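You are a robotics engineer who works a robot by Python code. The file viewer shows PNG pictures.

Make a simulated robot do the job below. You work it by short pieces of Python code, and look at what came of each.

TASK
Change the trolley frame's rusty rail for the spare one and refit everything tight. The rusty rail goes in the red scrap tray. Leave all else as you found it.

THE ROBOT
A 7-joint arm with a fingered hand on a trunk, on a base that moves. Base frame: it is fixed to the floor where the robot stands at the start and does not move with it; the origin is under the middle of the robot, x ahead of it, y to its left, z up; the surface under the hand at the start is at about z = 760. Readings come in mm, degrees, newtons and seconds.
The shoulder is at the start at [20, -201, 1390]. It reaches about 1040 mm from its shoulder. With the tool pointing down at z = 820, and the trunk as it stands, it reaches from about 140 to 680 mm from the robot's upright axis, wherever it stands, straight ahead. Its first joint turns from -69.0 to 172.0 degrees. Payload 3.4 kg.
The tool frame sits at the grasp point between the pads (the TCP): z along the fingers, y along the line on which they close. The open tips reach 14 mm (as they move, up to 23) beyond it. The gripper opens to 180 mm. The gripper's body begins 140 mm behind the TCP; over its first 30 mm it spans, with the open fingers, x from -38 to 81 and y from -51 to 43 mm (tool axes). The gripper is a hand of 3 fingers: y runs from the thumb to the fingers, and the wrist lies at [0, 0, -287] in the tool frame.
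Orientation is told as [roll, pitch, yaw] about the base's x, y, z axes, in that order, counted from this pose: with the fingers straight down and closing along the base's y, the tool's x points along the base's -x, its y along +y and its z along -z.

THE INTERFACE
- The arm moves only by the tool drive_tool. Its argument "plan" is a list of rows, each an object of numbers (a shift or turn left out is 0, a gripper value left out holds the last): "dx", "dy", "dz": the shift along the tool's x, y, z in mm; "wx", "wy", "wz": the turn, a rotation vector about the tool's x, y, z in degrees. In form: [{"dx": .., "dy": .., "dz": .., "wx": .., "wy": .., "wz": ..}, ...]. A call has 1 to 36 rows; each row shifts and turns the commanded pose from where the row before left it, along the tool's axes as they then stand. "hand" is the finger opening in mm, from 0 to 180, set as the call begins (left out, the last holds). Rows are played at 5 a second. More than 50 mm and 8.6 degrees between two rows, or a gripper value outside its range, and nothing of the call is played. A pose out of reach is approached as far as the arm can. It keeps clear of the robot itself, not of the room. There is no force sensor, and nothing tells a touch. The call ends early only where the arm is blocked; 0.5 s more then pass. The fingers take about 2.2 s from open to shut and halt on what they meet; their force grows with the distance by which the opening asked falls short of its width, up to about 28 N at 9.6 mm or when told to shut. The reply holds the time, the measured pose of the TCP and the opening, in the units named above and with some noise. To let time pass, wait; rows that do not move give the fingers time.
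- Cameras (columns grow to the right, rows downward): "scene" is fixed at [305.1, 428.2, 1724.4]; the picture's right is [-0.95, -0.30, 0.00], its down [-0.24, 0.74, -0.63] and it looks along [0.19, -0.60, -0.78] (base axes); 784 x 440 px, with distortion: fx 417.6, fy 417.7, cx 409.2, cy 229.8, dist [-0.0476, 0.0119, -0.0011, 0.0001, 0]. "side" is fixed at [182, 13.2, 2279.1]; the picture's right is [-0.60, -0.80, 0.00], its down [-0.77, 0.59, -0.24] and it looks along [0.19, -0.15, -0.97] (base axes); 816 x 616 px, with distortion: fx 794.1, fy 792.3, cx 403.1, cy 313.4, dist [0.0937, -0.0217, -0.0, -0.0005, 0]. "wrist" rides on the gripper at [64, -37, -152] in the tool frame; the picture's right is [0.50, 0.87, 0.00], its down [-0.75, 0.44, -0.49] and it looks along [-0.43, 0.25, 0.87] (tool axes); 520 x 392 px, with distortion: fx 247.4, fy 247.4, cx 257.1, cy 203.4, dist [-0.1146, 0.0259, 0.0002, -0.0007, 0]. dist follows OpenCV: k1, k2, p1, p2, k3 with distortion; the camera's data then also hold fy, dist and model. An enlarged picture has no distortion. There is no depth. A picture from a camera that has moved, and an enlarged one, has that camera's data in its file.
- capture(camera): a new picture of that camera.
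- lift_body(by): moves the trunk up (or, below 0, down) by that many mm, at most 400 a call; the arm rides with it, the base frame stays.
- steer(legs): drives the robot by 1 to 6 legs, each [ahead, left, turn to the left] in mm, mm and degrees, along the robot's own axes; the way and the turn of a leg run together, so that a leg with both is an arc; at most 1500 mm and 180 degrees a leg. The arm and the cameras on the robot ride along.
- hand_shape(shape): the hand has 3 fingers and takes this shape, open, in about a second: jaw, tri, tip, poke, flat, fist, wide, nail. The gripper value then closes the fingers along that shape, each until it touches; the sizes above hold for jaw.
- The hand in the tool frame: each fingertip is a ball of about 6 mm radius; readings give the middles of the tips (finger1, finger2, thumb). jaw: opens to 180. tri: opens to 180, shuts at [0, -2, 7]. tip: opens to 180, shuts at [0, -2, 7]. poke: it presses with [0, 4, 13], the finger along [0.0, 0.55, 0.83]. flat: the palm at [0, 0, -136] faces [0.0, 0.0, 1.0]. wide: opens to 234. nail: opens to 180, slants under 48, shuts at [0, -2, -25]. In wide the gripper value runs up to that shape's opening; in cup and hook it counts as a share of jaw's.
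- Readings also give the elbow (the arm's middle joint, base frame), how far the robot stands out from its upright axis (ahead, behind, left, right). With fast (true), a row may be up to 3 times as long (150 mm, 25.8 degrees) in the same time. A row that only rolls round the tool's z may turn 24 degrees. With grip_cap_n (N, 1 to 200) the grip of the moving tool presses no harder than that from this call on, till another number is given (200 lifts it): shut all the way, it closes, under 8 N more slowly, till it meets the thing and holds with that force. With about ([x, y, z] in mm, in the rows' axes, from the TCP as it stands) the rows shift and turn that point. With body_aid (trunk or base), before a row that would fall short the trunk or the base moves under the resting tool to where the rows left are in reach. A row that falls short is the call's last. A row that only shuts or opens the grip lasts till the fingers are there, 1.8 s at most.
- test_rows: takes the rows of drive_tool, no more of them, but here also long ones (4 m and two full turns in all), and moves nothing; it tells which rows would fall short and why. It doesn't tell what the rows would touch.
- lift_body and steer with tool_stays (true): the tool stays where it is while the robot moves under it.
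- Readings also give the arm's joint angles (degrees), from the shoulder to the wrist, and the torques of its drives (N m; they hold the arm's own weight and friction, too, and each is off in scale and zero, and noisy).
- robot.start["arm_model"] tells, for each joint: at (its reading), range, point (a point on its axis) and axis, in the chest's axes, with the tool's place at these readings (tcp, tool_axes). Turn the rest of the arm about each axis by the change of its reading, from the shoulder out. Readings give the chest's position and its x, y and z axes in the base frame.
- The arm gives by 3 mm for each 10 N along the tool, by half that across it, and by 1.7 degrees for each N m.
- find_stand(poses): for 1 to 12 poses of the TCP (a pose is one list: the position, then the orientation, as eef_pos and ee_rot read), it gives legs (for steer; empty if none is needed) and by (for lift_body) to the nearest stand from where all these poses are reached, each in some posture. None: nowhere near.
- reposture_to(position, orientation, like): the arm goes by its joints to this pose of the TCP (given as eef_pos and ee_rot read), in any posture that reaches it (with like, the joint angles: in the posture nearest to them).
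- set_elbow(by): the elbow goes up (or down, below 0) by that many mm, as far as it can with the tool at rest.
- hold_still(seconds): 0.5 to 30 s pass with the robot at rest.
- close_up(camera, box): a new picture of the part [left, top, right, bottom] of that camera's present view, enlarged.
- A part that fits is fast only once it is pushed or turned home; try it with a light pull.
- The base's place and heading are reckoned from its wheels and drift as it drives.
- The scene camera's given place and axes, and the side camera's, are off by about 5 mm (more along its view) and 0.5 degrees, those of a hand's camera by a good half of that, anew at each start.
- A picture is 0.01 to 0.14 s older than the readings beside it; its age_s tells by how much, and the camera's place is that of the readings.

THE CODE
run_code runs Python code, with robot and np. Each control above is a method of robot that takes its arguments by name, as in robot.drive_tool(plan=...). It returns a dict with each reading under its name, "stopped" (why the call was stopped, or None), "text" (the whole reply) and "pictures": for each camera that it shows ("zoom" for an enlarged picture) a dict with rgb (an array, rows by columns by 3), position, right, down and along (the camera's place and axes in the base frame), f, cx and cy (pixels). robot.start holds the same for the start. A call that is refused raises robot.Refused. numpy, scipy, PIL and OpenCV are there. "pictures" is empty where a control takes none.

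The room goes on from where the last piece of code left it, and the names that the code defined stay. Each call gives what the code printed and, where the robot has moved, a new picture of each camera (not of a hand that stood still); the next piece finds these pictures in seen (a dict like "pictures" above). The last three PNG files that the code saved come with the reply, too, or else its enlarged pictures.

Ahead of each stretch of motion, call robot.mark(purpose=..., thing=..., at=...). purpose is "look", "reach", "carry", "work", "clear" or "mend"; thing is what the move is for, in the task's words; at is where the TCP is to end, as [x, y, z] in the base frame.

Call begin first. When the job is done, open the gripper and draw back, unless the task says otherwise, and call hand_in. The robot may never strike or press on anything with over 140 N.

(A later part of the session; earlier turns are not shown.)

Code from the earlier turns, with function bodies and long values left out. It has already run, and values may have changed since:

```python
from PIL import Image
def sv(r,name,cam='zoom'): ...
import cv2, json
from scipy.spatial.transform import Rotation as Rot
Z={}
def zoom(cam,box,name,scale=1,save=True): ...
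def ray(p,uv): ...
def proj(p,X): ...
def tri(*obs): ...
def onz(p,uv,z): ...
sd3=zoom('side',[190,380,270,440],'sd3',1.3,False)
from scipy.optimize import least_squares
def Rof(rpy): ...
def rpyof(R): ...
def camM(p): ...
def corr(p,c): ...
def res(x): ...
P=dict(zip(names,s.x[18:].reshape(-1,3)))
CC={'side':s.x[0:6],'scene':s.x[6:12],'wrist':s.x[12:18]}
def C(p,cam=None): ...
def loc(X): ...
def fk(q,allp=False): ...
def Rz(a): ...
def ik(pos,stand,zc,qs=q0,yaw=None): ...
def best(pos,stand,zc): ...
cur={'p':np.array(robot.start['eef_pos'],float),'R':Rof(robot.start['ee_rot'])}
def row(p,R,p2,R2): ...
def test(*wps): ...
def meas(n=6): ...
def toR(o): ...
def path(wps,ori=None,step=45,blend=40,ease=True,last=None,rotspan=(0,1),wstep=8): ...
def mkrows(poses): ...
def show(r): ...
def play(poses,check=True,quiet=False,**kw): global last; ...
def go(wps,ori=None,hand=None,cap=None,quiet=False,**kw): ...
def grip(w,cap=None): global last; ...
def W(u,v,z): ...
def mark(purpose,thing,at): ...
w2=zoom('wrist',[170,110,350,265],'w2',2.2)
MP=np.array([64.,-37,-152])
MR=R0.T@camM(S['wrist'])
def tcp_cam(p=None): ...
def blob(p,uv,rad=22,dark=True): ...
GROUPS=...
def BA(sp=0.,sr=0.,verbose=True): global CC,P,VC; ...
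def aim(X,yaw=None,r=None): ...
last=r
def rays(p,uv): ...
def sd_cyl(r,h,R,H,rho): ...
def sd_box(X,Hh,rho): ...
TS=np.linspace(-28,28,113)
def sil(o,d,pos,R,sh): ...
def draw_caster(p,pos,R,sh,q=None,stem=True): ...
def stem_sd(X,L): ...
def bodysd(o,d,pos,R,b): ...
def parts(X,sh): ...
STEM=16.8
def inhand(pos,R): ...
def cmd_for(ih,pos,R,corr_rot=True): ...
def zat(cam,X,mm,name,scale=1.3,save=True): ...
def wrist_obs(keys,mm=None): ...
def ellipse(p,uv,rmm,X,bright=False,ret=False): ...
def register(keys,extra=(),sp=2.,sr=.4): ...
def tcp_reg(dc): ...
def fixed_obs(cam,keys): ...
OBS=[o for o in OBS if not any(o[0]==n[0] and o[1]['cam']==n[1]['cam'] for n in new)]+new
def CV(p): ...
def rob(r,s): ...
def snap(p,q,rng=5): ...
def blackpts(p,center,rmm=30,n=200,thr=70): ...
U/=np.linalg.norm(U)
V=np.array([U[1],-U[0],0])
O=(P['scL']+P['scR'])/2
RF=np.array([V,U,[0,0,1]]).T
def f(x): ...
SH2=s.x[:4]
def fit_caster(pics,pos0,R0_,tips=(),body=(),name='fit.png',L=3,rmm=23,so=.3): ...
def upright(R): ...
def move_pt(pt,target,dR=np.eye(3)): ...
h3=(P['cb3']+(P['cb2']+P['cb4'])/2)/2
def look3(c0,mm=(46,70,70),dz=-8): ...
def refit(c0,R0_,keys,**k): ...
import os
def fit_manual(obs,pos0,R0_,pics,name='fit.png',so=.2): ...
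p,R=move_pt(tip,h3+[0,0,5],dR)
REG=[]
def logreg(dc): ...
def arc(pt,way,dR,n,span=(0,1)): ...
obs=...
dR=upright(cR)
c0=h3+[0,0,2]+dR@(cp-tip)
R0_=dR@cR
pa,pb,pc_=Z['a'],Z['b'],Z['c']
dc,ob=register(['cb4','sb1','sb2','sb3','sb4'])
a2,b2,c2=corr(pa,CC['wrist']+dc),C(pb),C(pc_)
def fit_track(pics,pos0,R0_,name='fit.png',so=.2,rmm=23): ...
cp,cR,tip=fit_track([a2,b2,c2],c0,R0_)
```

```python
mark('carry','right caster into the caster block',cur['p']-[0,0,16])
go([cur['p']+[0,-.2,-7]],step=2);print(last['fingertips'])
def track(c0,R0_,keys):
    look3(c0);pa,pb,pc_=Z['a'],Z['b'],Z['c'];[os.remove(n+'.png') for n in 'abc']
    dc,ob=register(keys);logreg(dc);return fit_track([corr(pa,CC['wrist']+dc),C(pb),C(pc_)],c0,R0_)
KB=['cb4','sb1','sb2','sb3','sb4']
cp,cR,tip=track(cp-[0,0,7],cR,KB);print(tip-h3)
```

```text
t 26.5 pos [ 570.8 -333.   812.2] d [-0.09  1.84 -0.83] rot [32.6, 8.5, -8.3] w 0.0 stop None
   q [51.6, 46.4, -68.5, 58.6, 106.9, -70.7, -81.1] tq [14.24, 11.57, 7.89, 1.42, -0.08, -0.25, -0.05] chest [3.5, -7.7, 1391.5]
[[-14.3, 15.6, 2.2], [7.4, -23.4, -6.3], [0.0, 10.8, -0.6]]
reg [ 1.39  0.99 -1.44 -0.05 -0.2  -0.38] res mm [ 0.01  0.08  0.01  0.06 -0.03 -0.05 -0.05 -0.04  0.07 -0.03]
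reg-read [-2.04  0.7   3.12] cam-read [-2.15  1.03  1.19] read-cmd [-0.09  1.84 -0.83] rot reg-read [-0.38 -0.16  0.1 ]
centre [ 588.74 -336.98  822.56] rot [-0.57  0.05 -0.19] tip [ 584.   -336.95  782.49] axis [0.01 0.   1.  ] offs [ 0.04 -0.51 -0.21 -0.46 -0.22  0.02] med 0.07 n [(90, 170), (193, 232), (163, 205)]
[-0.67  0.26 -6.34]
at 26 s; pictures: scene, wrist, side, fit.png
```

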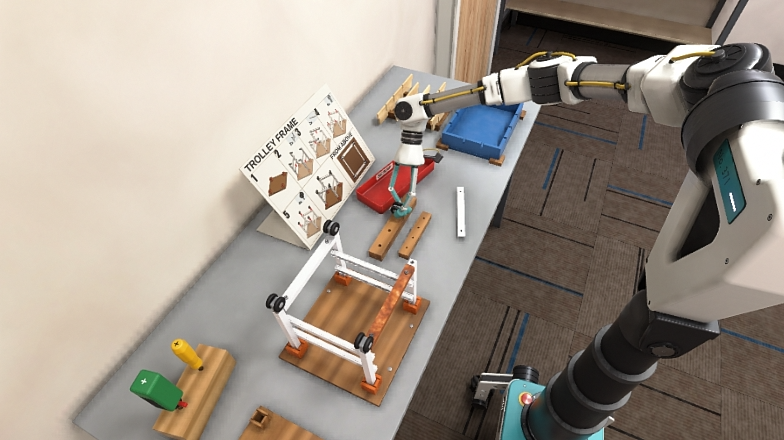

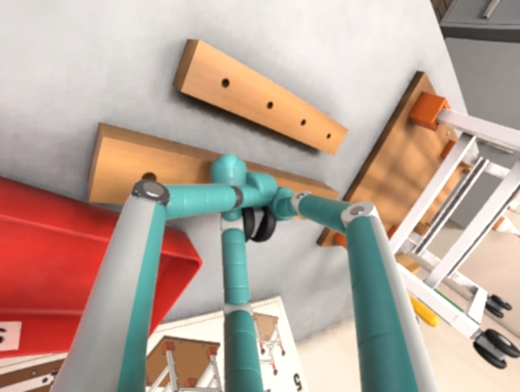

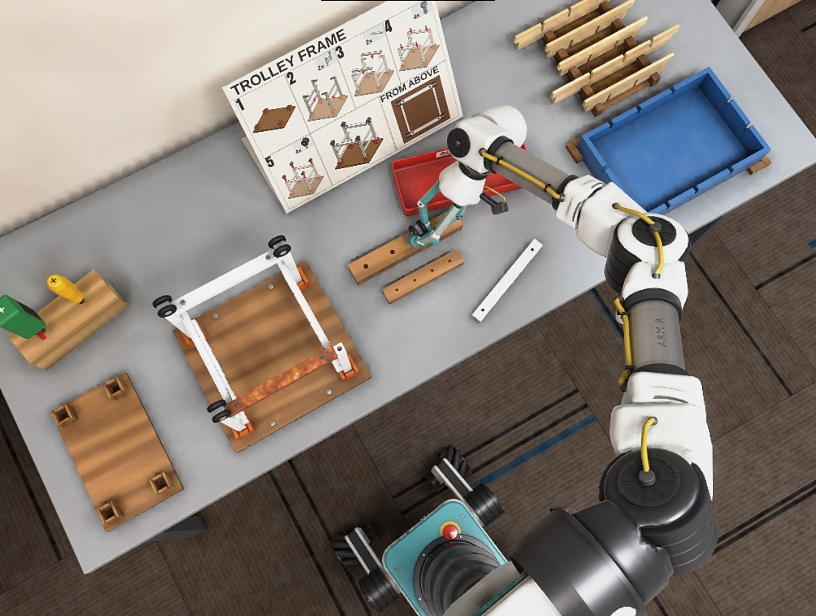

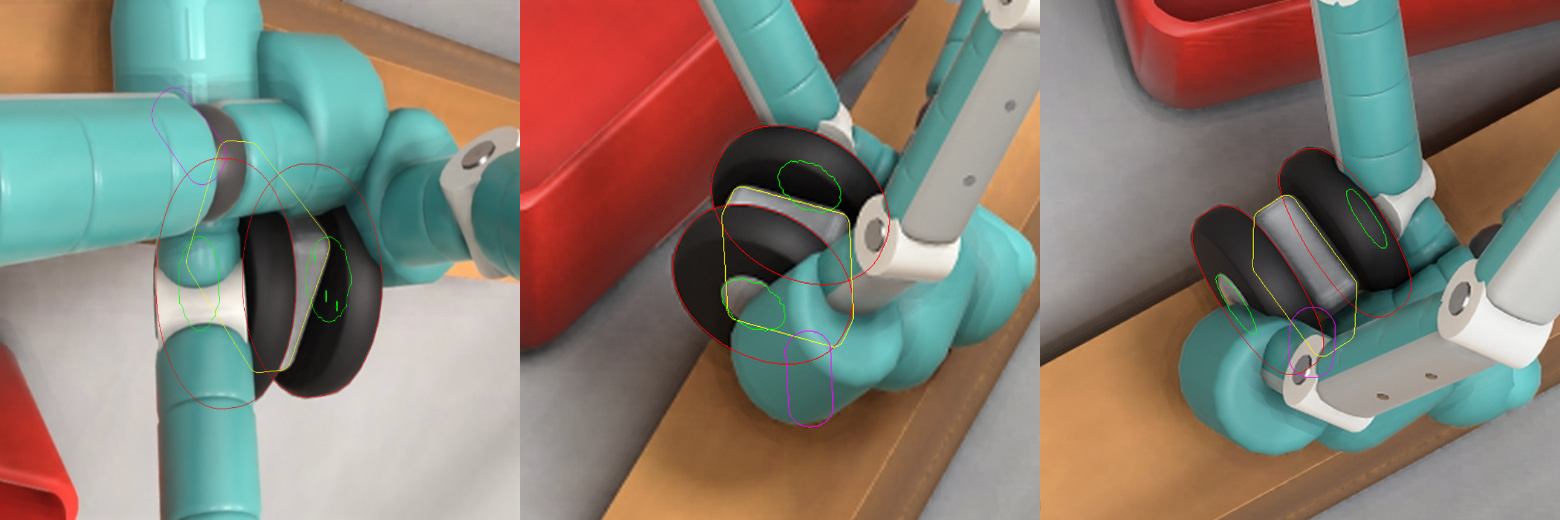

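```python
go([cur['p']+[0.3,0,-8.5]],step=2.5);print(last['fingertips'])
cp,cR,tip=track(cp-[0,0,8.5],cR,['sb1','sb2','sb3','sb4']);print(tip-h3)
```

```text
t 27.9 pos [ 569.5 -333.8  806.1] d [-1.69  1.04  1.57] rot [32.6, 8.5, -8.3] w 0.0 stop None
   q [51.3, 45.5, -68.3, 56.8, 106.8, -70.6, -82.1] tq [14.42, 11.61, 7.45, 1.41, -0.27, -0.02, -0.03] chest [3.5, -7.7, 1391.5]
[[-14.3, 15.6, 2.2], [7.4, -23.4, -6.3], [0.0, 10.8, -0.6]]
reg [ 1.89  0.16  0.78  0.05  0.09 -0.04] res mm [-0.03 -0.02  0.04  0.   -0.02  0.03  0.01 -0.01]
reg-read [-0.45  1.85  0.36] cam-read [-0.11 -0.3  -0.28] read-cmd [-1.69  1.04  1.57] rot reg-read [0.04 0.14 0.11]
centre [ 588.87 -337.49  814.41] rot [0.56 0.01 0.15] tip [ 584.52 -337.48  774.29] axis [-0.  0.  1.] offs [ 0.03 -0.15 -0.12 -0.14 -0.01  0.03] med 0.06 n [(78, 165), (196, 234), (169, 211)]
[ -0.15  -0.27 -14.53]
at 28 s; pictures: scene, wrist, side, fit.png
```

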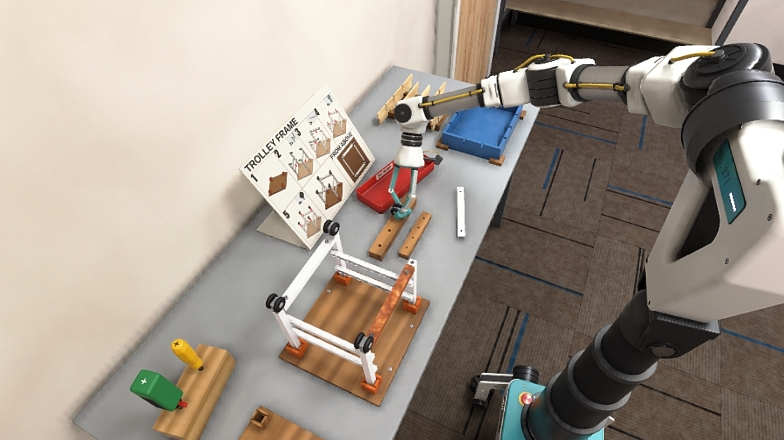

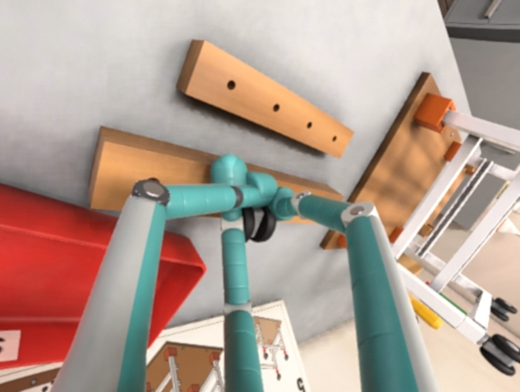

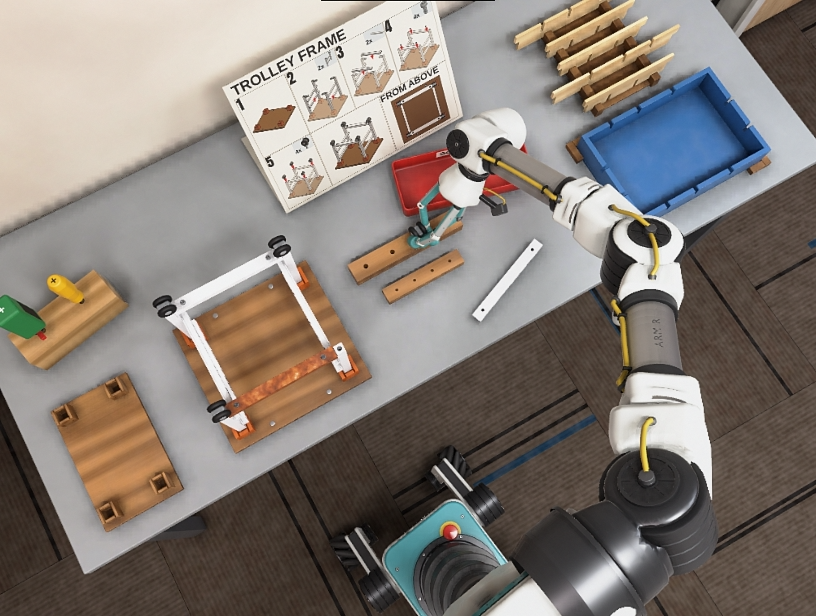

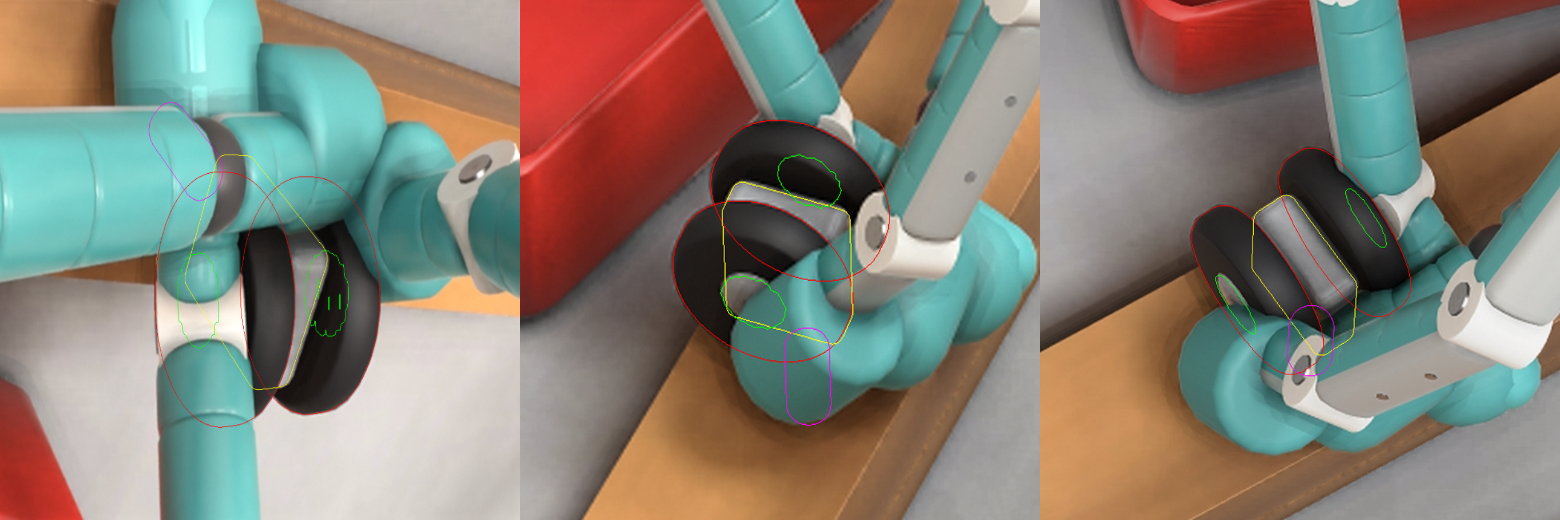

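```python
OFF=np.array([-2,2.8,2.])
mark('clear','let go of the right caster in the block',[585,-341,810])
go([np.array([583,-341,809])-OFF],[8,1,-8],hand=24,step=4,wstep=5);print(last['fingertips'])
look3(cp);os.remove('c.png')
```

```text
t 30.1 pos [ 583.9 -342.1  808.5] d [-1.1  1.7  1.5] rot [7.9, 1.1, -7.7] w 24.9 stop None
   q [57.1, 48.9, -82.6, 79.3, 78.6, -64.6, -52.5] tq [12.54, 11.92, 7.45, 0.75, -1.14, -0.81, 0.05] chest [4.1, -5.8, 1389.4]
[[18.5, 10.6, 8.0], [-19.0, 11.8, 8.0], [0.3, -18.7, 7.6]]
at 30 s; pictures: scene, wrist, side, a.png, b.png
```

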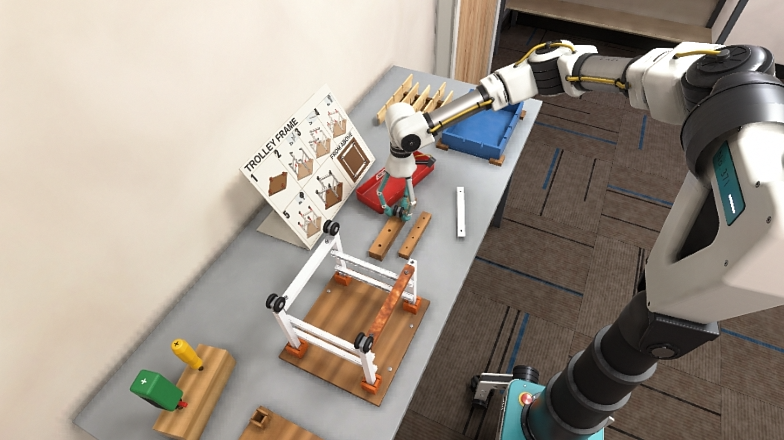

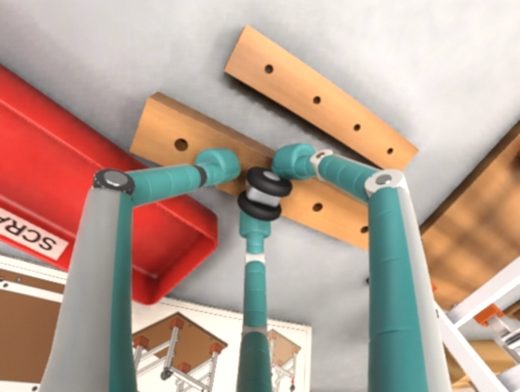

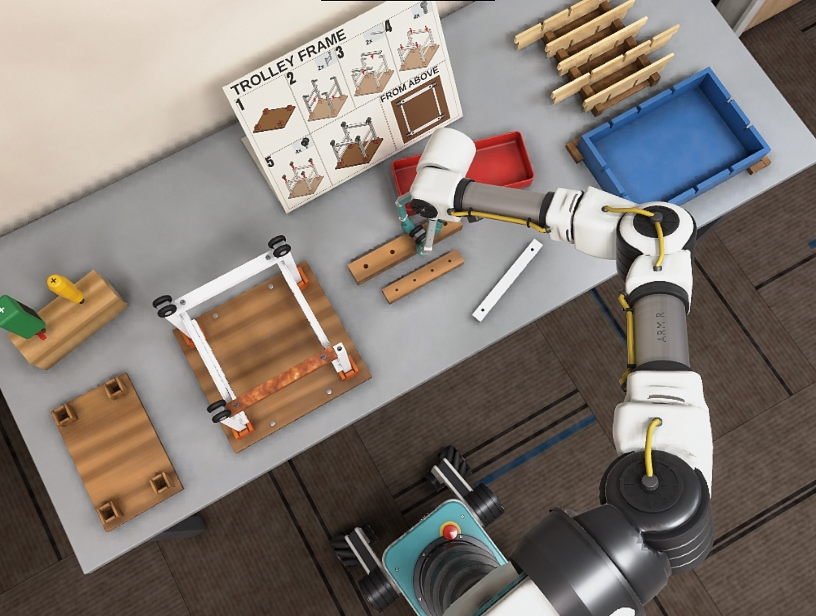

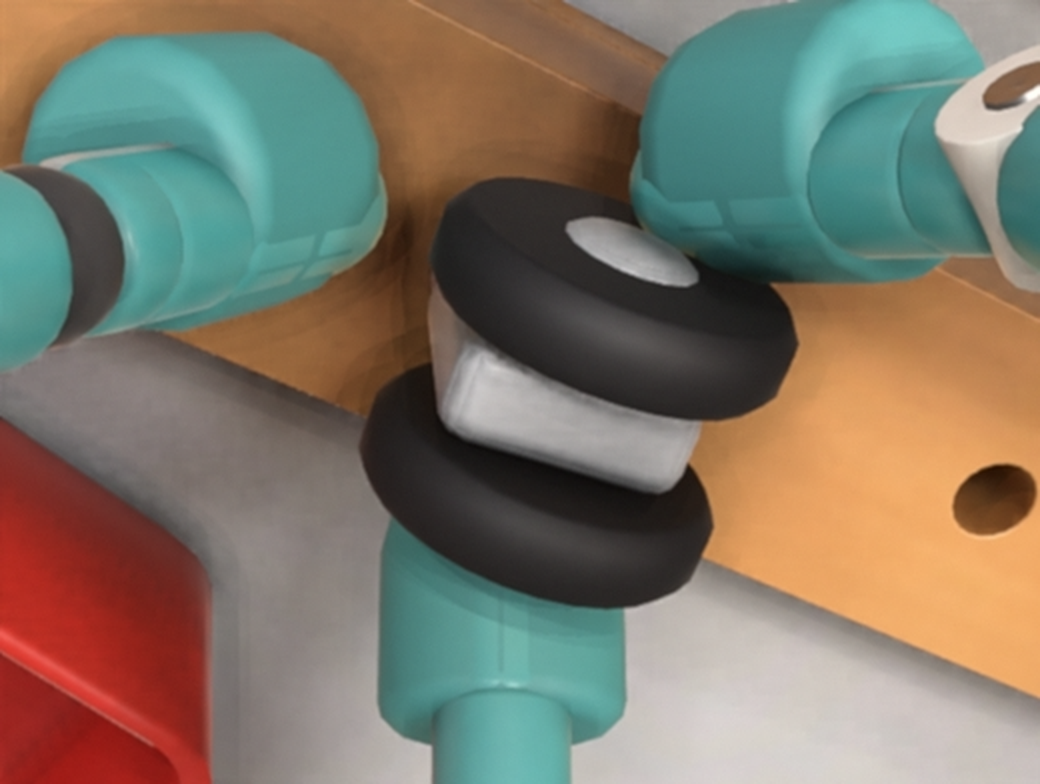

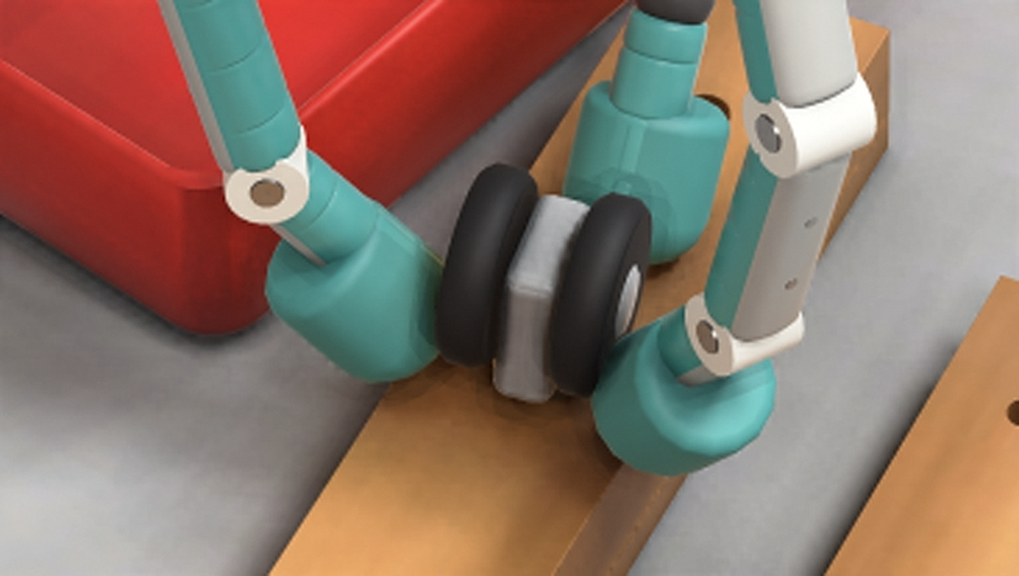

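```python
OFF=np.array([-2.7,1.8,0.])
cL=W(106.3,0,994.2);tg=cL+V*3
mark('reach','caster over the left end of the rusty rail',tg)
ps=path([cur['p']+[0,0,90],[545,-255,1040],[492,60,1085],tg-OFF+[0,0,75],tg-OFF+[0,0,40]],-97.6,blend=[45,90,50,20],rotspan=(.08,.85))
print(len(ps));play([(cur['p'],cur['R'])]+ps,hand=56)
zat('wrist',cL+[0,0,-8],60,'a',2);zat('scene',cL,70,'b')
```

```text
18
t 35.0 pos [ 489.2  144.5 1034.9] d [-3.71  0.6   0.7 ] rot [-0.1, -0.1, -97.5] w 56.1 stop None
   q [76.7, 6.0, -85.8, 98.5, 77.1, -94.8, 98.8] tq [15.93, -1.49, 9.96, 1.89, -1.14, 0.09, 0.03] chest [5.0, -1.7, 1389.0]
at 35 s; pictures: scene, wrist, side, a.png, b.png
```

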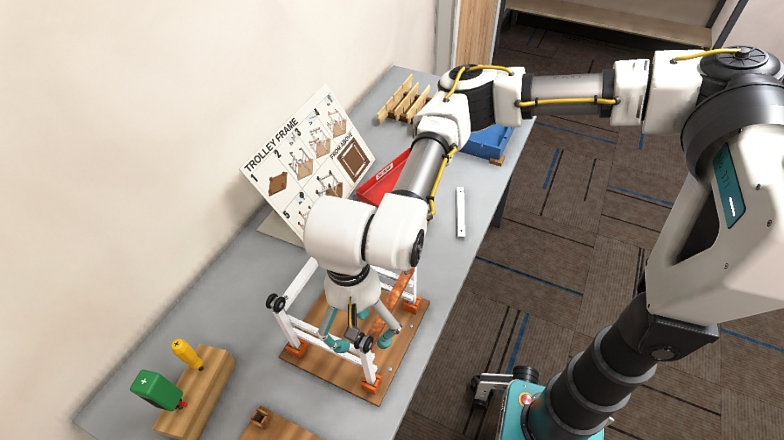

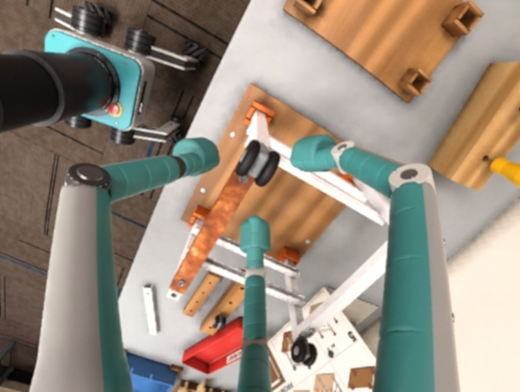

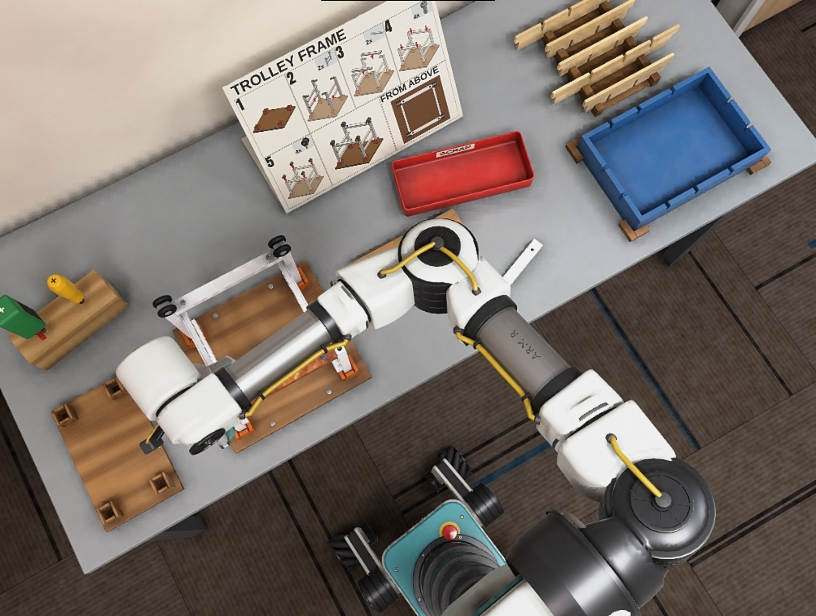

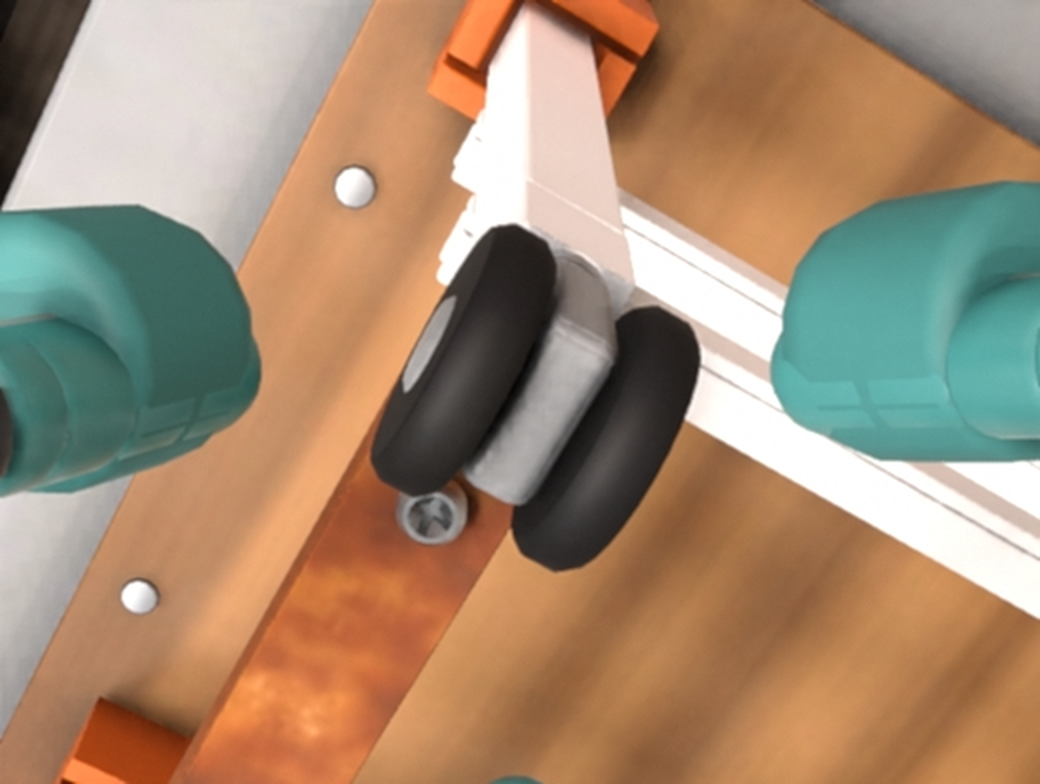

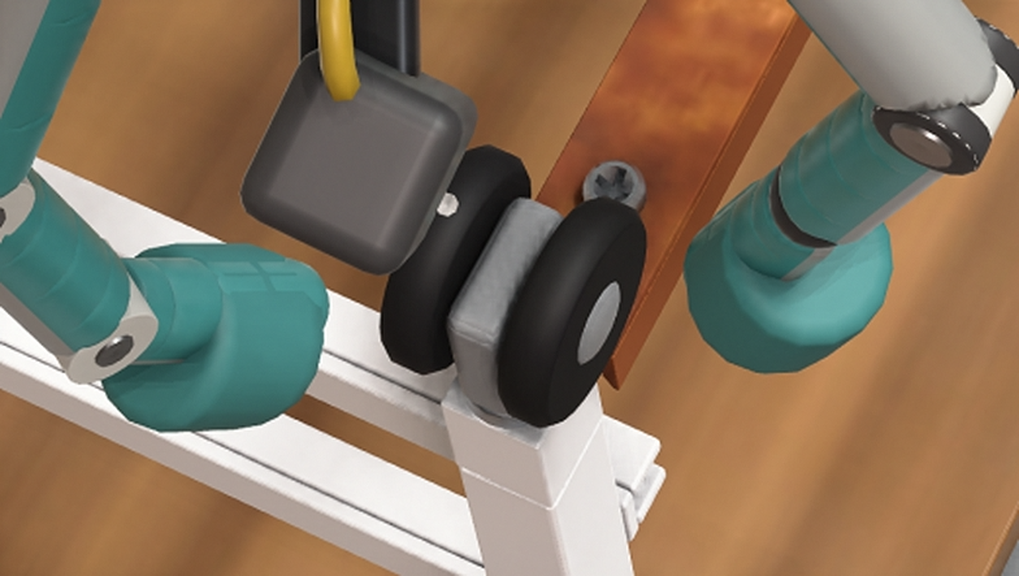

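```python
pa,pb=Z['a'],Z['b']
ex=[('bolt3',pa,np.array([354.5,187.])),('bolt1',pa,np.array([139.3,596.3])),('scL',pa,np.array([431,517.]))]
dc,ob=register(['postR','sb1','sb2','sp1'],ex);logreg(dc)
cp,cR,tip=fit_track([corr(pa,CC['wrist']+dc),C(pb)],cL,RF@Rz(180));print(loc(cp))
t,Rt=tcp_reg(dc);print(t,rpyof(Rt),'off',t-cur['p'],'caster in tool',Rt.T@(cp-t))
OBS+=ob
```

```text
reg [-1.41  1.92  4.55 -0.15 -0.14 -0.07] res mm [-0.01  0.05 -0.01  0.08 -0.03  0.08  0.13 -0.29 -0.05  0.13 -0.46 -0.06  0.33 -0.12]
reg-read [-0.67 -3.22 -2.22] cam-read [-0.65  1.47  0.59] read-cmd [-3.71  0.6   0.7 ] rot reg-read [ 0.1  -0.16 -0.01]
centre [487.6  144.69 991.74] rot [ 2.58 -1.01 -0.43] tip [487.26 147.45 951.48] axis [0.02 0.04 1.  ] offs [ 0.18 -0.16  0.16 -0.16] med 0.1 n [(272, 300), (222, 300)]
[104.96   0.54 991.74]
[ 488.53  141.28 1032.68] [ -0.    -0.26 -97.51] off [-4.38 -2.62 -1.52] caster in tool [ 3.45 -1.37 40.92]
at 35 s; pictures: fit.png
```

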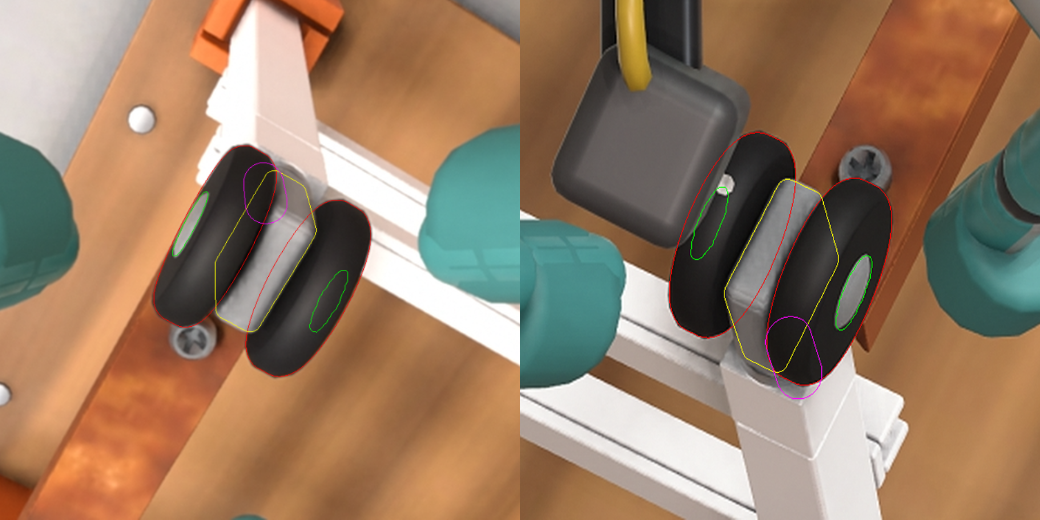

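```python
print('scL in scene now',proj(C(pb),P['scL']),'hub',proj(C(pb),P['hubL']))
OBS+=[('hubL',pa,np.array([429,343.]))]
BA(1.2,.15)
def setframe():
    global U,V,O,RF
    U=(P['scL']-P['scR']+P['scFL']-P['scFR']);U[2]=0;U/=np.linalg.norm(U);V=np.array([U[1],-U[0],0]);O=(P['scL']+P['scR'])/2;O[2]=0;RF=np.array([V,U,[0,0,1]]).T
setframe()
dc=VC[tuple(pa['position'])];logreg(dc)
cp,cR,tip=fit_track([CV(pa),C(pb),C(sd3)],cL,RF@Rz(180));print(loc(cp))
t,Rt=tcp_reg(dc);print(t,rpyof(Rt),'off',t-cur['p'],'caster in tool',Rt.T@(cp-t))
```

```text
scL in scene now [610.52 182.35] hub [596.42 323.74]
cost 20.672704668862565 {'side': array([ 1.97,  2.6 ,  5.15,  0.19,  0.03, -0.  ]), 'scene': array([-1.22,  1.87, -1.7 , -0.02, -0.09,  0.66]), 'wrist': array([0.44, 1.59, 1.12, 0.26, 0.08, 0.07])} [[-0.24 -0.07 -0.06  0.06 -0.03  0.02]
 [-0.44 -0.29  0.06  0.13  0.07  0.06]
 [-0.1  -0.15 -0.03  0.01 -0.01 -0.  ]
 [-0.14 -0.02  0.79 -0.04 -0.04 -0.02]
 [ 1.21  1.17 -0.56 -0.07  0.03 -0.04]]
[('bolt3', 'scene', [-0.3, 1.7]), ('yhole', 'wrist', [-0.2, -1.6]), ('scL', 'scene', [0.1, 1.3]), ('scR', 'wrist', [-0.7, 0.9]), ('hubR', 'wrist', [0.2, -1.1]), ('cb3', 'side', [0.8, 0.7])]
blkc [890.7  200.98 830.75]; blkc2 [821.49 195.51 830.77]; blkc3 [874.68 390.21 830.74]; blkfoot [821.45 195.23 760.78]; bolt1 [447.18 -14.25 773.48]; bolt2 [685.43 -45.35 773.55]; bolt3 [462.99 104.75 773.55]; cb1 [ 602.14 -216.4   788.1 ]; cb2 [ 594.35 -275.97  788.1 ]; cb3 [ 586.25 -335.48  788.13]; cb4 [ 578.8  -394.95  788.12]; gtop [843.39 334.38 986.7 ]; hubL [475.51 149.46 994.13]; hubR [447.83 -60.94 994.12]; postR [460.4  -66.95 971.43]; sb1 [ 528.87 -237.05  780.24]; sb2 [ 523.66 -276.7   780.22]; sb3 [ 518.47 -316.39  780.16]; sb4 [ 513.25 -356.07  780.17]; scFL [683.44  95.68 975.27]; scFR [662.94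 -63.08 975.3 ]; scL [485.43 121.77 975.54]; scR [464.63 -37.02 975.35]; sp1 [ 396.15 -347.07  773.75]; sp2 [ 434.06 -502.66  773.84]; spfoot [ 381.88 -329.64  760.7 ]; yhole [851.7  250.24 830.83]; ytop [852.34 248.08 956.01]; 
reg-read [-0.72  0.92 -0.06] cam-read [-0.65  1.47  0.59] read-cmd [-3.71  0.6   0.7 ] rot reg-read [ 0.13 -0.01 -0.  ]
centre [488.79 147.55 993.56] rot [ 1.49 -0.58 -0.17] tip [488.84 151.03 953.36] axis [0.01 0.02 1.  ] offs [-0.03 -0.19 -0.18  0.07  0.29 -0.18] med 0.09 n [(268, 300), (223, 300), (300, 300)]
[106.07   0.08 993.56]
[ 488.48  145.42 1034.84] [  0.03  -0.11 -97.5 ] off [-4.42  1.52  0.64] caster in tool [ 2.23 -0.   41.28]
at 35 s; pictures: fit.png
```

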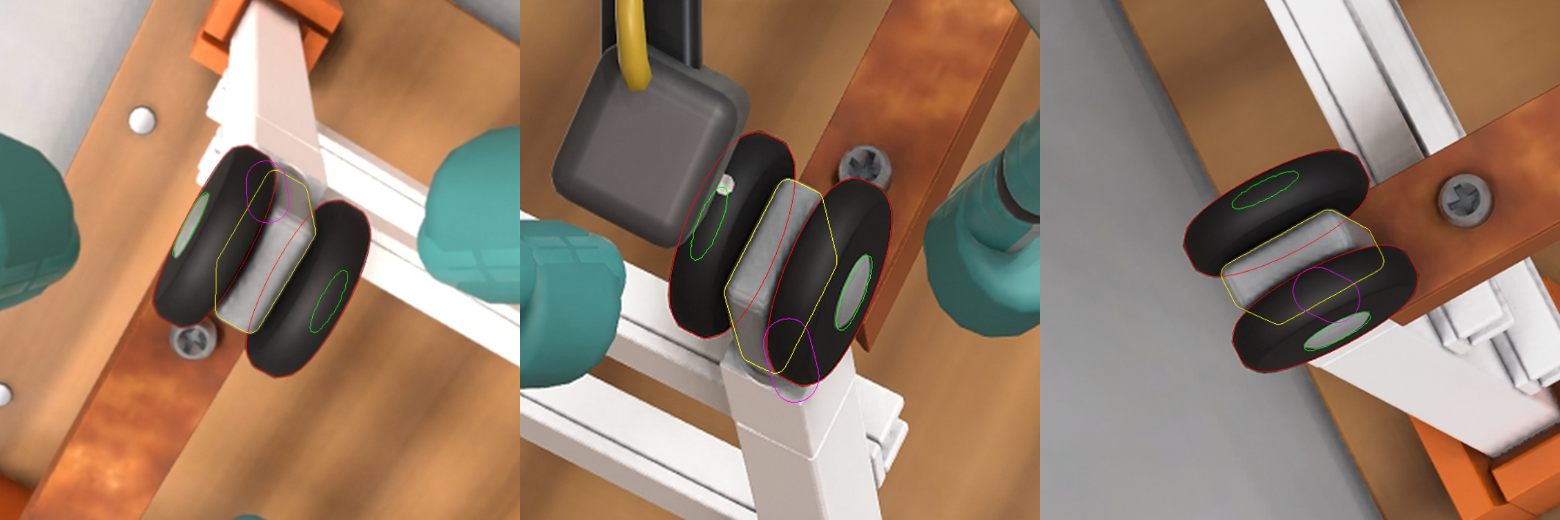

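```python
def toolcam(p):
    """the picture's camera in tool axes, with the mount correction"""
    q=dict(p);q['position']=MP.copy();q['right'],q['down'],q['along']=MR.T;return corr(q,CC['wrist'])
pf=zoom('wrist',[190,125,320,245],'a',2.2);q=toolcam(pf);im=pf['rgb'].copy();print(last['fingertips'])
for f_ in last['fingertips']:
    c=proj(q,f_);r_=6*q['f']/((np.array(f_)-q['position'])@q['along']);cv2.circle(im,(int(c[0]*16),int(c[1]*16)),int(r_*16),(255,0,0),1,cv2.LINE_AA,4)
for z in (0,20,40): c=proj(q,[0,0,z]);cv2.drawMarker(im,(int(c[0]),int(c[1])),(255,255,0),cv2.MARKER_CROSS,10)
Image.fromarray(im).save('a.png')
```

```text
[[30.5, 17.2, 7.9], [-30.5, 17.2, 7.0], [0.4, -33.9, 6.5]]
at 35 s; pictures: a.png
```

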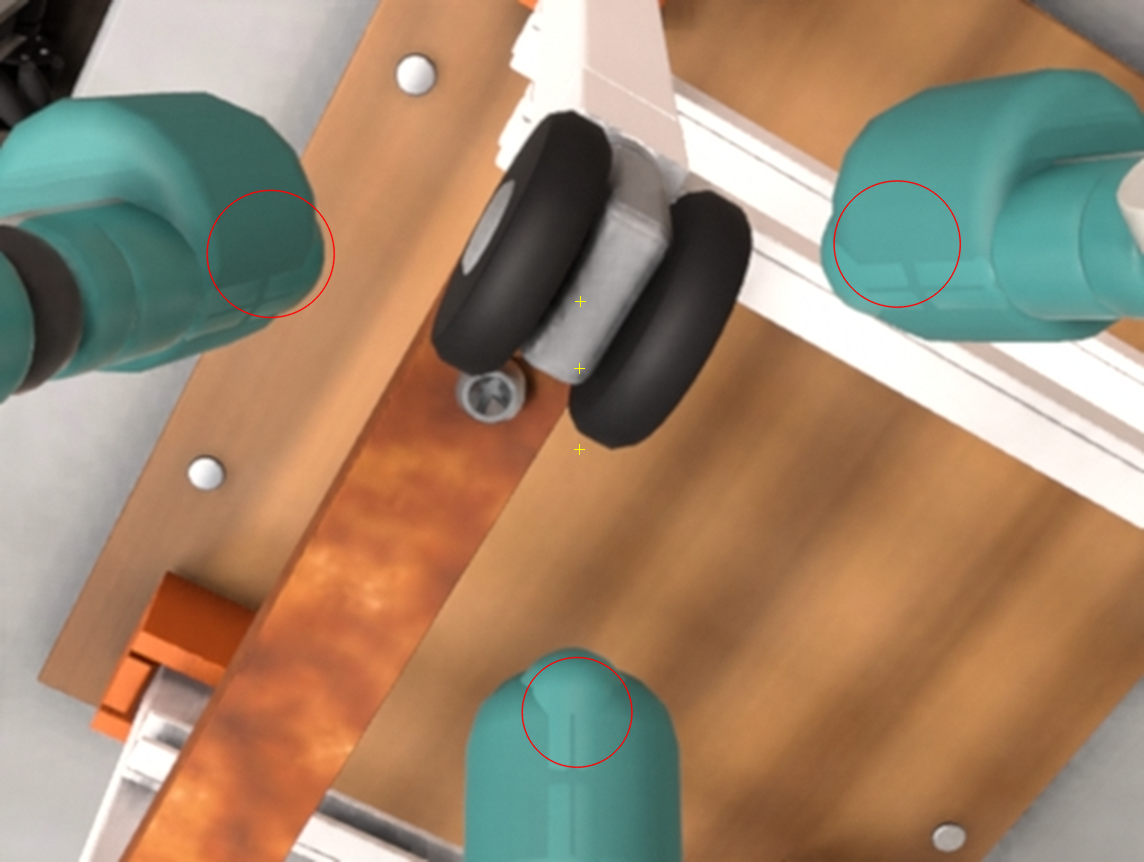

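```python
BALL=[(pf,last['fingertips'][2],[(325,250),(318,281)]),(pf,last['fingertips'][0],[(822,245),(828,277)]),(pf,last['fingertips'][1],[(571,648),(540,658),(603,657)]),
(w2,[0.2,-34.3,5.9],[(354,278),(347,304)]),(w2,[29.9,16.9,8.2],[(734,278),(741,303)]),(w2,[-29.7,17.2,6.7],[(548,583),(520,593),(576,592)])]
BALL=[(p,np.array(c),snap(p,np.array(q,float),3)) for p,c,q in BALL]
def ballres(cw):
    r=[]
    for p,c,q in BALL:
        k=dict(p);k['position']=MP.copy();k['right'],k['down'],k['along']=MR.T;o,d=rays(corr(k,cw),q);r+=list(np.linalg.norm(np.cross(c-o,d),axis=1)-6)
    return np.array(r)
def BA(sp=1.2,sr=.15,verbose=True):
    global P,CC,VC
    names=sorted({o[0] for o in OBS});views=sorted({tuple(p['position']) for k,p,uv in OBS if p['cam']=='wrist'});nv=len(views)
    def un(x): return {'side':x[0:6],'scene':x[6:12],'wrist':x[12:18]},x[18:18+6*nv].reshape(-1,6),dict(zip(names,x[18+6*nv:].reshape(-1,3)))
    pics={id(p):p for k,p,uv in OBS}
    def res(x):
        Cc,Vv,X=un(x);cp={}
        for i,p in pics.items():
            c=Cc[p['cam']]
            if p['cam']=='wrist': c=c+Vv[views.index(tuple(p['position']))]
            cp[i]=corr(p,c)
        r=[]
        for k,p,uv in OBS: r+=list((proj(cp[id(p)],X[k])-uv)/(0.7 if k[:2] in('cb','sb','sp','po') else 1.3))
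        r+=list(x[0:6]/[4,4,8,.4,.4,.4])+list(x[6:12]/[4,4,8,.4,.4,.4])+list(x[12:18]/[2,2,3,.25,.25,.25])+list((Vv/([sp]*3+[sr]*3)).ravel())+list(ballres(x[12:18])/.5)
        for g in GROUPS:
            z=np.array([X[k][2] for k in g]); r+=list((z-z.mean())/.3)
        r+=[(np.linalg.norm(X['cb1']-X['cb4'])-180)/.2,(np.linalg.norm(X['sb1']-X['sb4'])-120)/.2]
        return np.array(r)
    x0=np.r_[CC['side'],CC['scene'],CC['wrist'],np.concatenate([VC.get(v,np.zeros(6)) for v in views]),np.concatenate([P[k] if k in P else tri(*[(C(p),uv) for kk,p,uv in OBS if kk==k])[0] for k in names])]
    s=least_squares(res,x0,loss='soft_l1',f_scale=2);CC,Vv,P=un(s.x);VC=dict(zip(views,Vv));setframe()
    print('cost',round(s.cost,1),CC,'ball',ballres(CC['wrist']))
    rr=s.fun[:2*len(OBS)].reshape(-1,2)
    print([(OBS[i][0],OBS[i][1]['cam'],rr[i].round(1).tolist()) for i in np.argsort(-np.linalg.norm(rr,axis=1))[:4]])
    if verbose: print('; '.join(k+str(P[k]) for k in names))
BA()
dc=VC[tuple(pa['position'])];logreg(dc)
cp,cR,tip=fit_track([CV(pa),C(pb),C(sd3)],cp,RF@Rz(180));print(loc(cp));os.remove('fit.png')
t,Rt=tcp_reg(dc);print(t,'off',t-cur['p'],'caster in tool',Rt.T@(cp-t));cL=cp.copy();OFF=t-cur['p']
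tg=cL+V*3
mark('reach','caster over the left end of the rusty rail',tg)
go([tg-OFF+[0,0,25],tg-OFF],step=14,blend=10)
grip(28.5,cap=200)
zat('wrist',cL+[0,0,-8],46,'a',2);zat('scene',cL,70,'b')
```

```text
cost 23.3 {'side': array([1.45, 2.76, 3.32, 0.2 , 0.04, 0.06]), 'scene': array([-1.71,  1.11, -3.48, -0.02, -0.06,  0.72]), 'wrist': array([ 1.32,  2.42, -0.5 ,  0.24,  0.07,  0.12])} ball [-0.37 -0.15  0.13  0.68  0.11 -0.08  0.17  0.09  0.13 -0.42  0.08 -0.07  0.04  0.32]
[('bolt3', 'scene', [-0.3, 1.6]), ('yhole', 'wrist', [-0.2, -1.6]), ('scL', 'scene', [0.1, 1.3]), ('scR', 'wrist', [-0.7, 1.0])]
blkc[890.9  201.19 832.79]; blkc2[821.68 195.79 832.81]; blkc3[875.07 390.42 832.77]; blkfoot[821.72 195.52 762.69]; bolt1[447.23 -13.57 775.44]; bolt2[685.43 -44.91 775.51]; bolt3[463.16 105.36 775.51]; cb1[ 601.97 -215.85  790.02]; cb2[ 594.12 -275.42  790.02]; cb3[ 585.97 -334.92  790.04]; cb4[ 578.46 -394.37  790.03]; gtop[843.69 334.6  988.72]; hubL[475.67 150.07 996.06]; hubR[447.78 -60.28 996.04]; postR[460.36 -66.33 973.25]; sb1[ 528.68 -236.43  782.16]; sb2[ 523.44 -276.08  782.13]; sb3[ 518.21 -315.76  782.07]; sb4[ 512.96 -355.43  782.06]; scFL[683.54  96.09 977.21]; scFR[662.89 -62.64 977.24]; scL[485.56 122.37 977.48]; scR[464.61 -36.38 977.28]; sp1[ 395.87 -346.32  775.62]; sp2[ 433.63 -501.93  775.71]; spfoot[ 381.63 -328.86  762.6 ]; yhole[851.94 250.49 832.86]; ytop[852.55 248.31 958.04]
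reg-read [-1.32  1.1  -0.17] cam-read [-0.65  1.47  0.59] read-cmd [-3.71  0.6   0.7 ] rot reg-read [ 0.12  0.   -0.01]
centre [488.96 148.12 995.39] rot [-0.7  -0.53 -0.14] tip [489.25 153.12 955.35] axis [ 0.01 -0.01  1.  ] offs [-0.02 -0.19 -0.19  0.09  0.32 -0.19] med 0.09 n [(267, 300), (225, 300), (300, 300)]
[106.04   0.09 995.39]
[ 487.88  145.6  1034.73] off [-5.03  1.7   0.53] caster in tool [ 2.71  0.73 39.34]
t 36.4 pos [494.3 147.8 995.2] d [-2.66  1.77  0.34] rot [-0.1, 0.0, -97.5] w 56.1 stop None
   q [73.8, 5.4, -88.2, 95.7, 73.6, -91.9, 97.2] tq [15.68, -2.22, 9.87, 2.04, -1.15, 0.07, -0.02] chest [5.0, -2.0, 1389.0]
t 38.0 pos [494.3 147.2 993.9] d [-2.66  1.17 -0.96] rot [-0.1, 0.0, -97.5] w 33.3 stop None
   q [73.7, 5.4, -88.3, 95.7, 73.6, -91.8, 97.2] tq [17.95, -3.08, 11.34, 1.59, -1.68, -0.18, -0.07] chest [5.0, -1.7, 1388.9]
   tips [[17.9, 9.2, 6.8], [-17.7, 8.8, 5.8], [-0.1, -19.9, 5.2]]
at 38 s; pictures: scene, wrist, side, a.png, b.png
```

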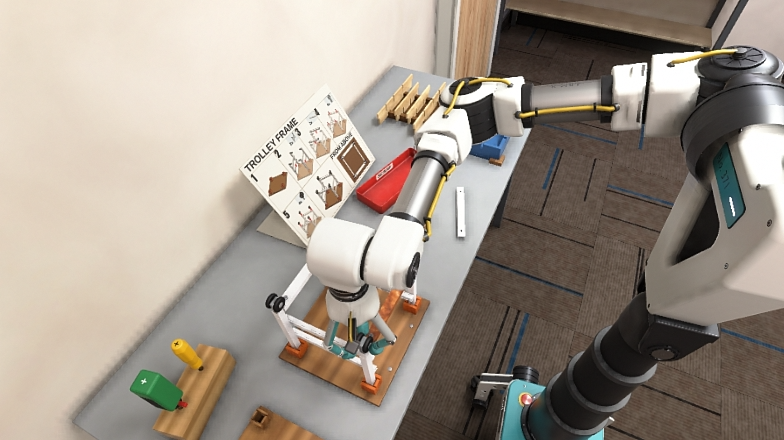

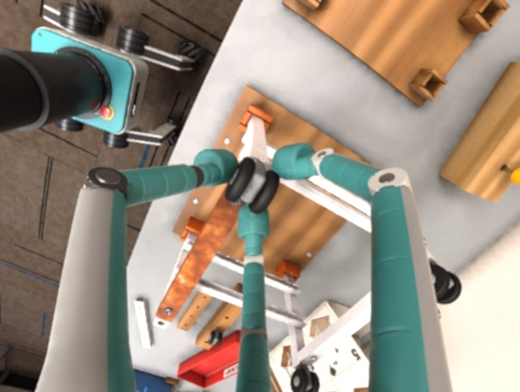

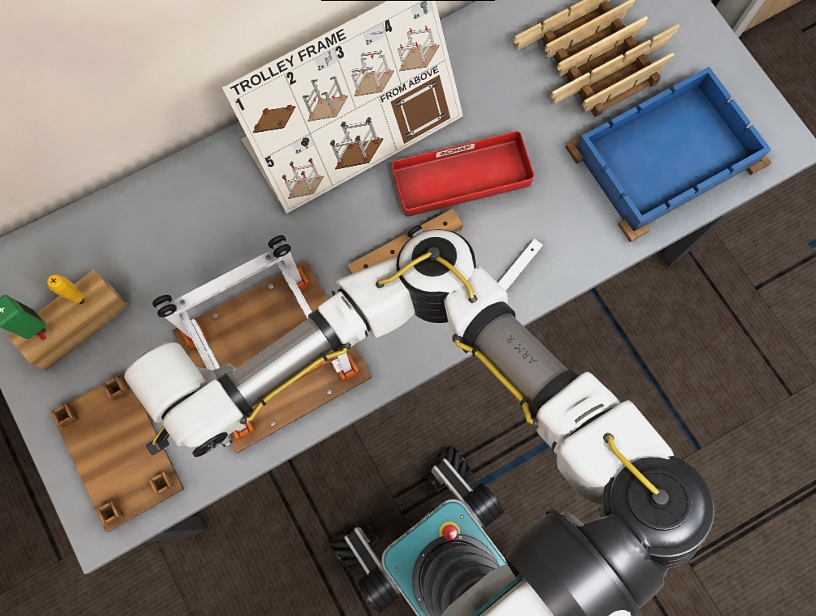

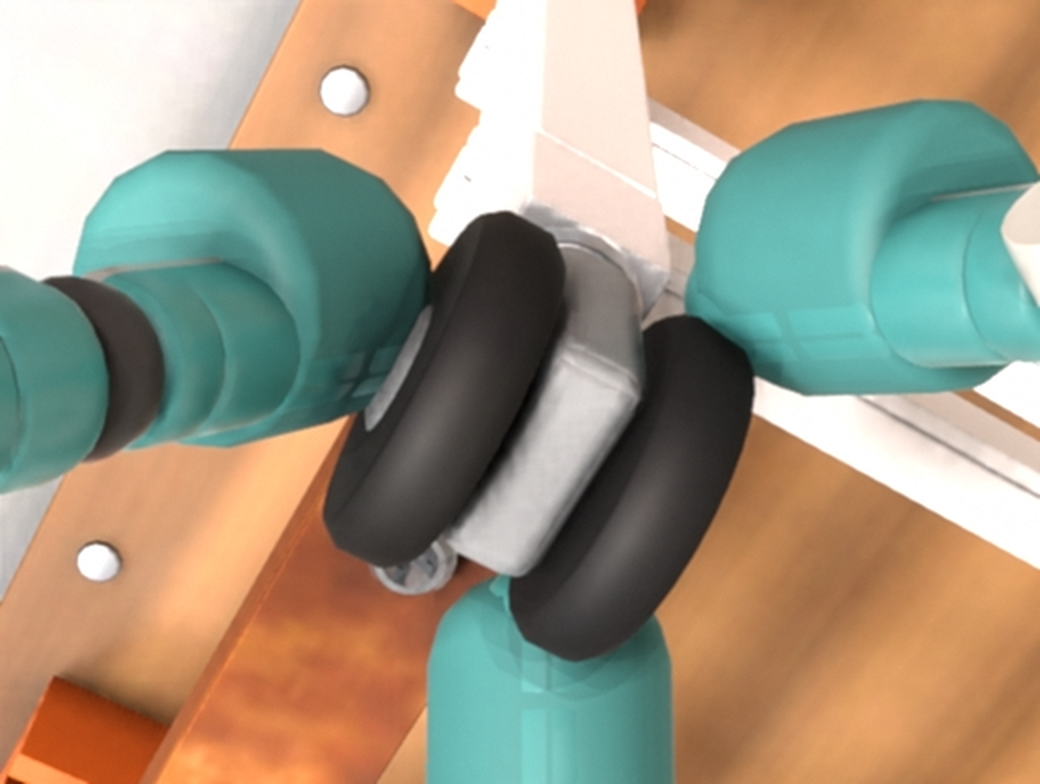

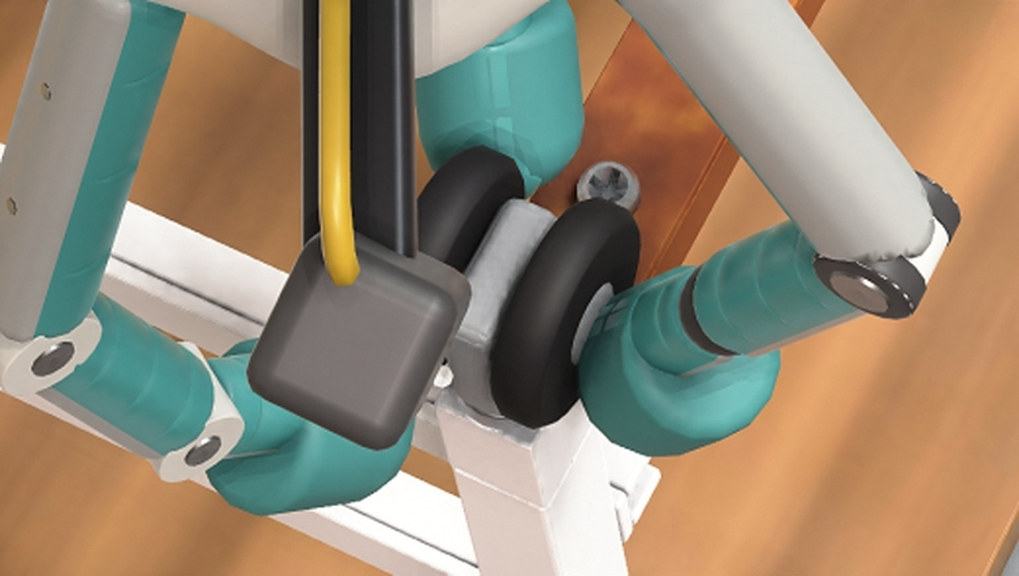

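```python
mark('work','pull the left caster out of its post',tg+[0,0,42])
R_=cur['R'];p0=cur['p'].copy()
play([(p0+[0,0,z],R_) for z in (1.5,4,7,10,14,19,25,32,38,42)]);print(last['fingertips'])
zat('wrist',cL+[0,0,28],46,'a',2);zat('scene',cL+[0,0,20],70,'b')
```

```text
t 40.7 pos [ 495.2  148.4 1038.6] d [-1.76  2.37  1.74] rot [0.0, 0.0, -97.5] w 29.8 stop None
   q [76.9, 5.4, -85.7, 97.2, 77.1, -94.7, 98.1] tq [16.87, -1.58, 10.34, 1.72, -0.95, -0.04, 0.01] chest [4.2, -2.5, 1390.8]
[[17.2, 9.3, 7.5], [-16.8, 10.6, 6.6], [0.3, -20.3, 6.7]]
at 41 s; pictures: scene, wrist, side, a.png, b.png
```

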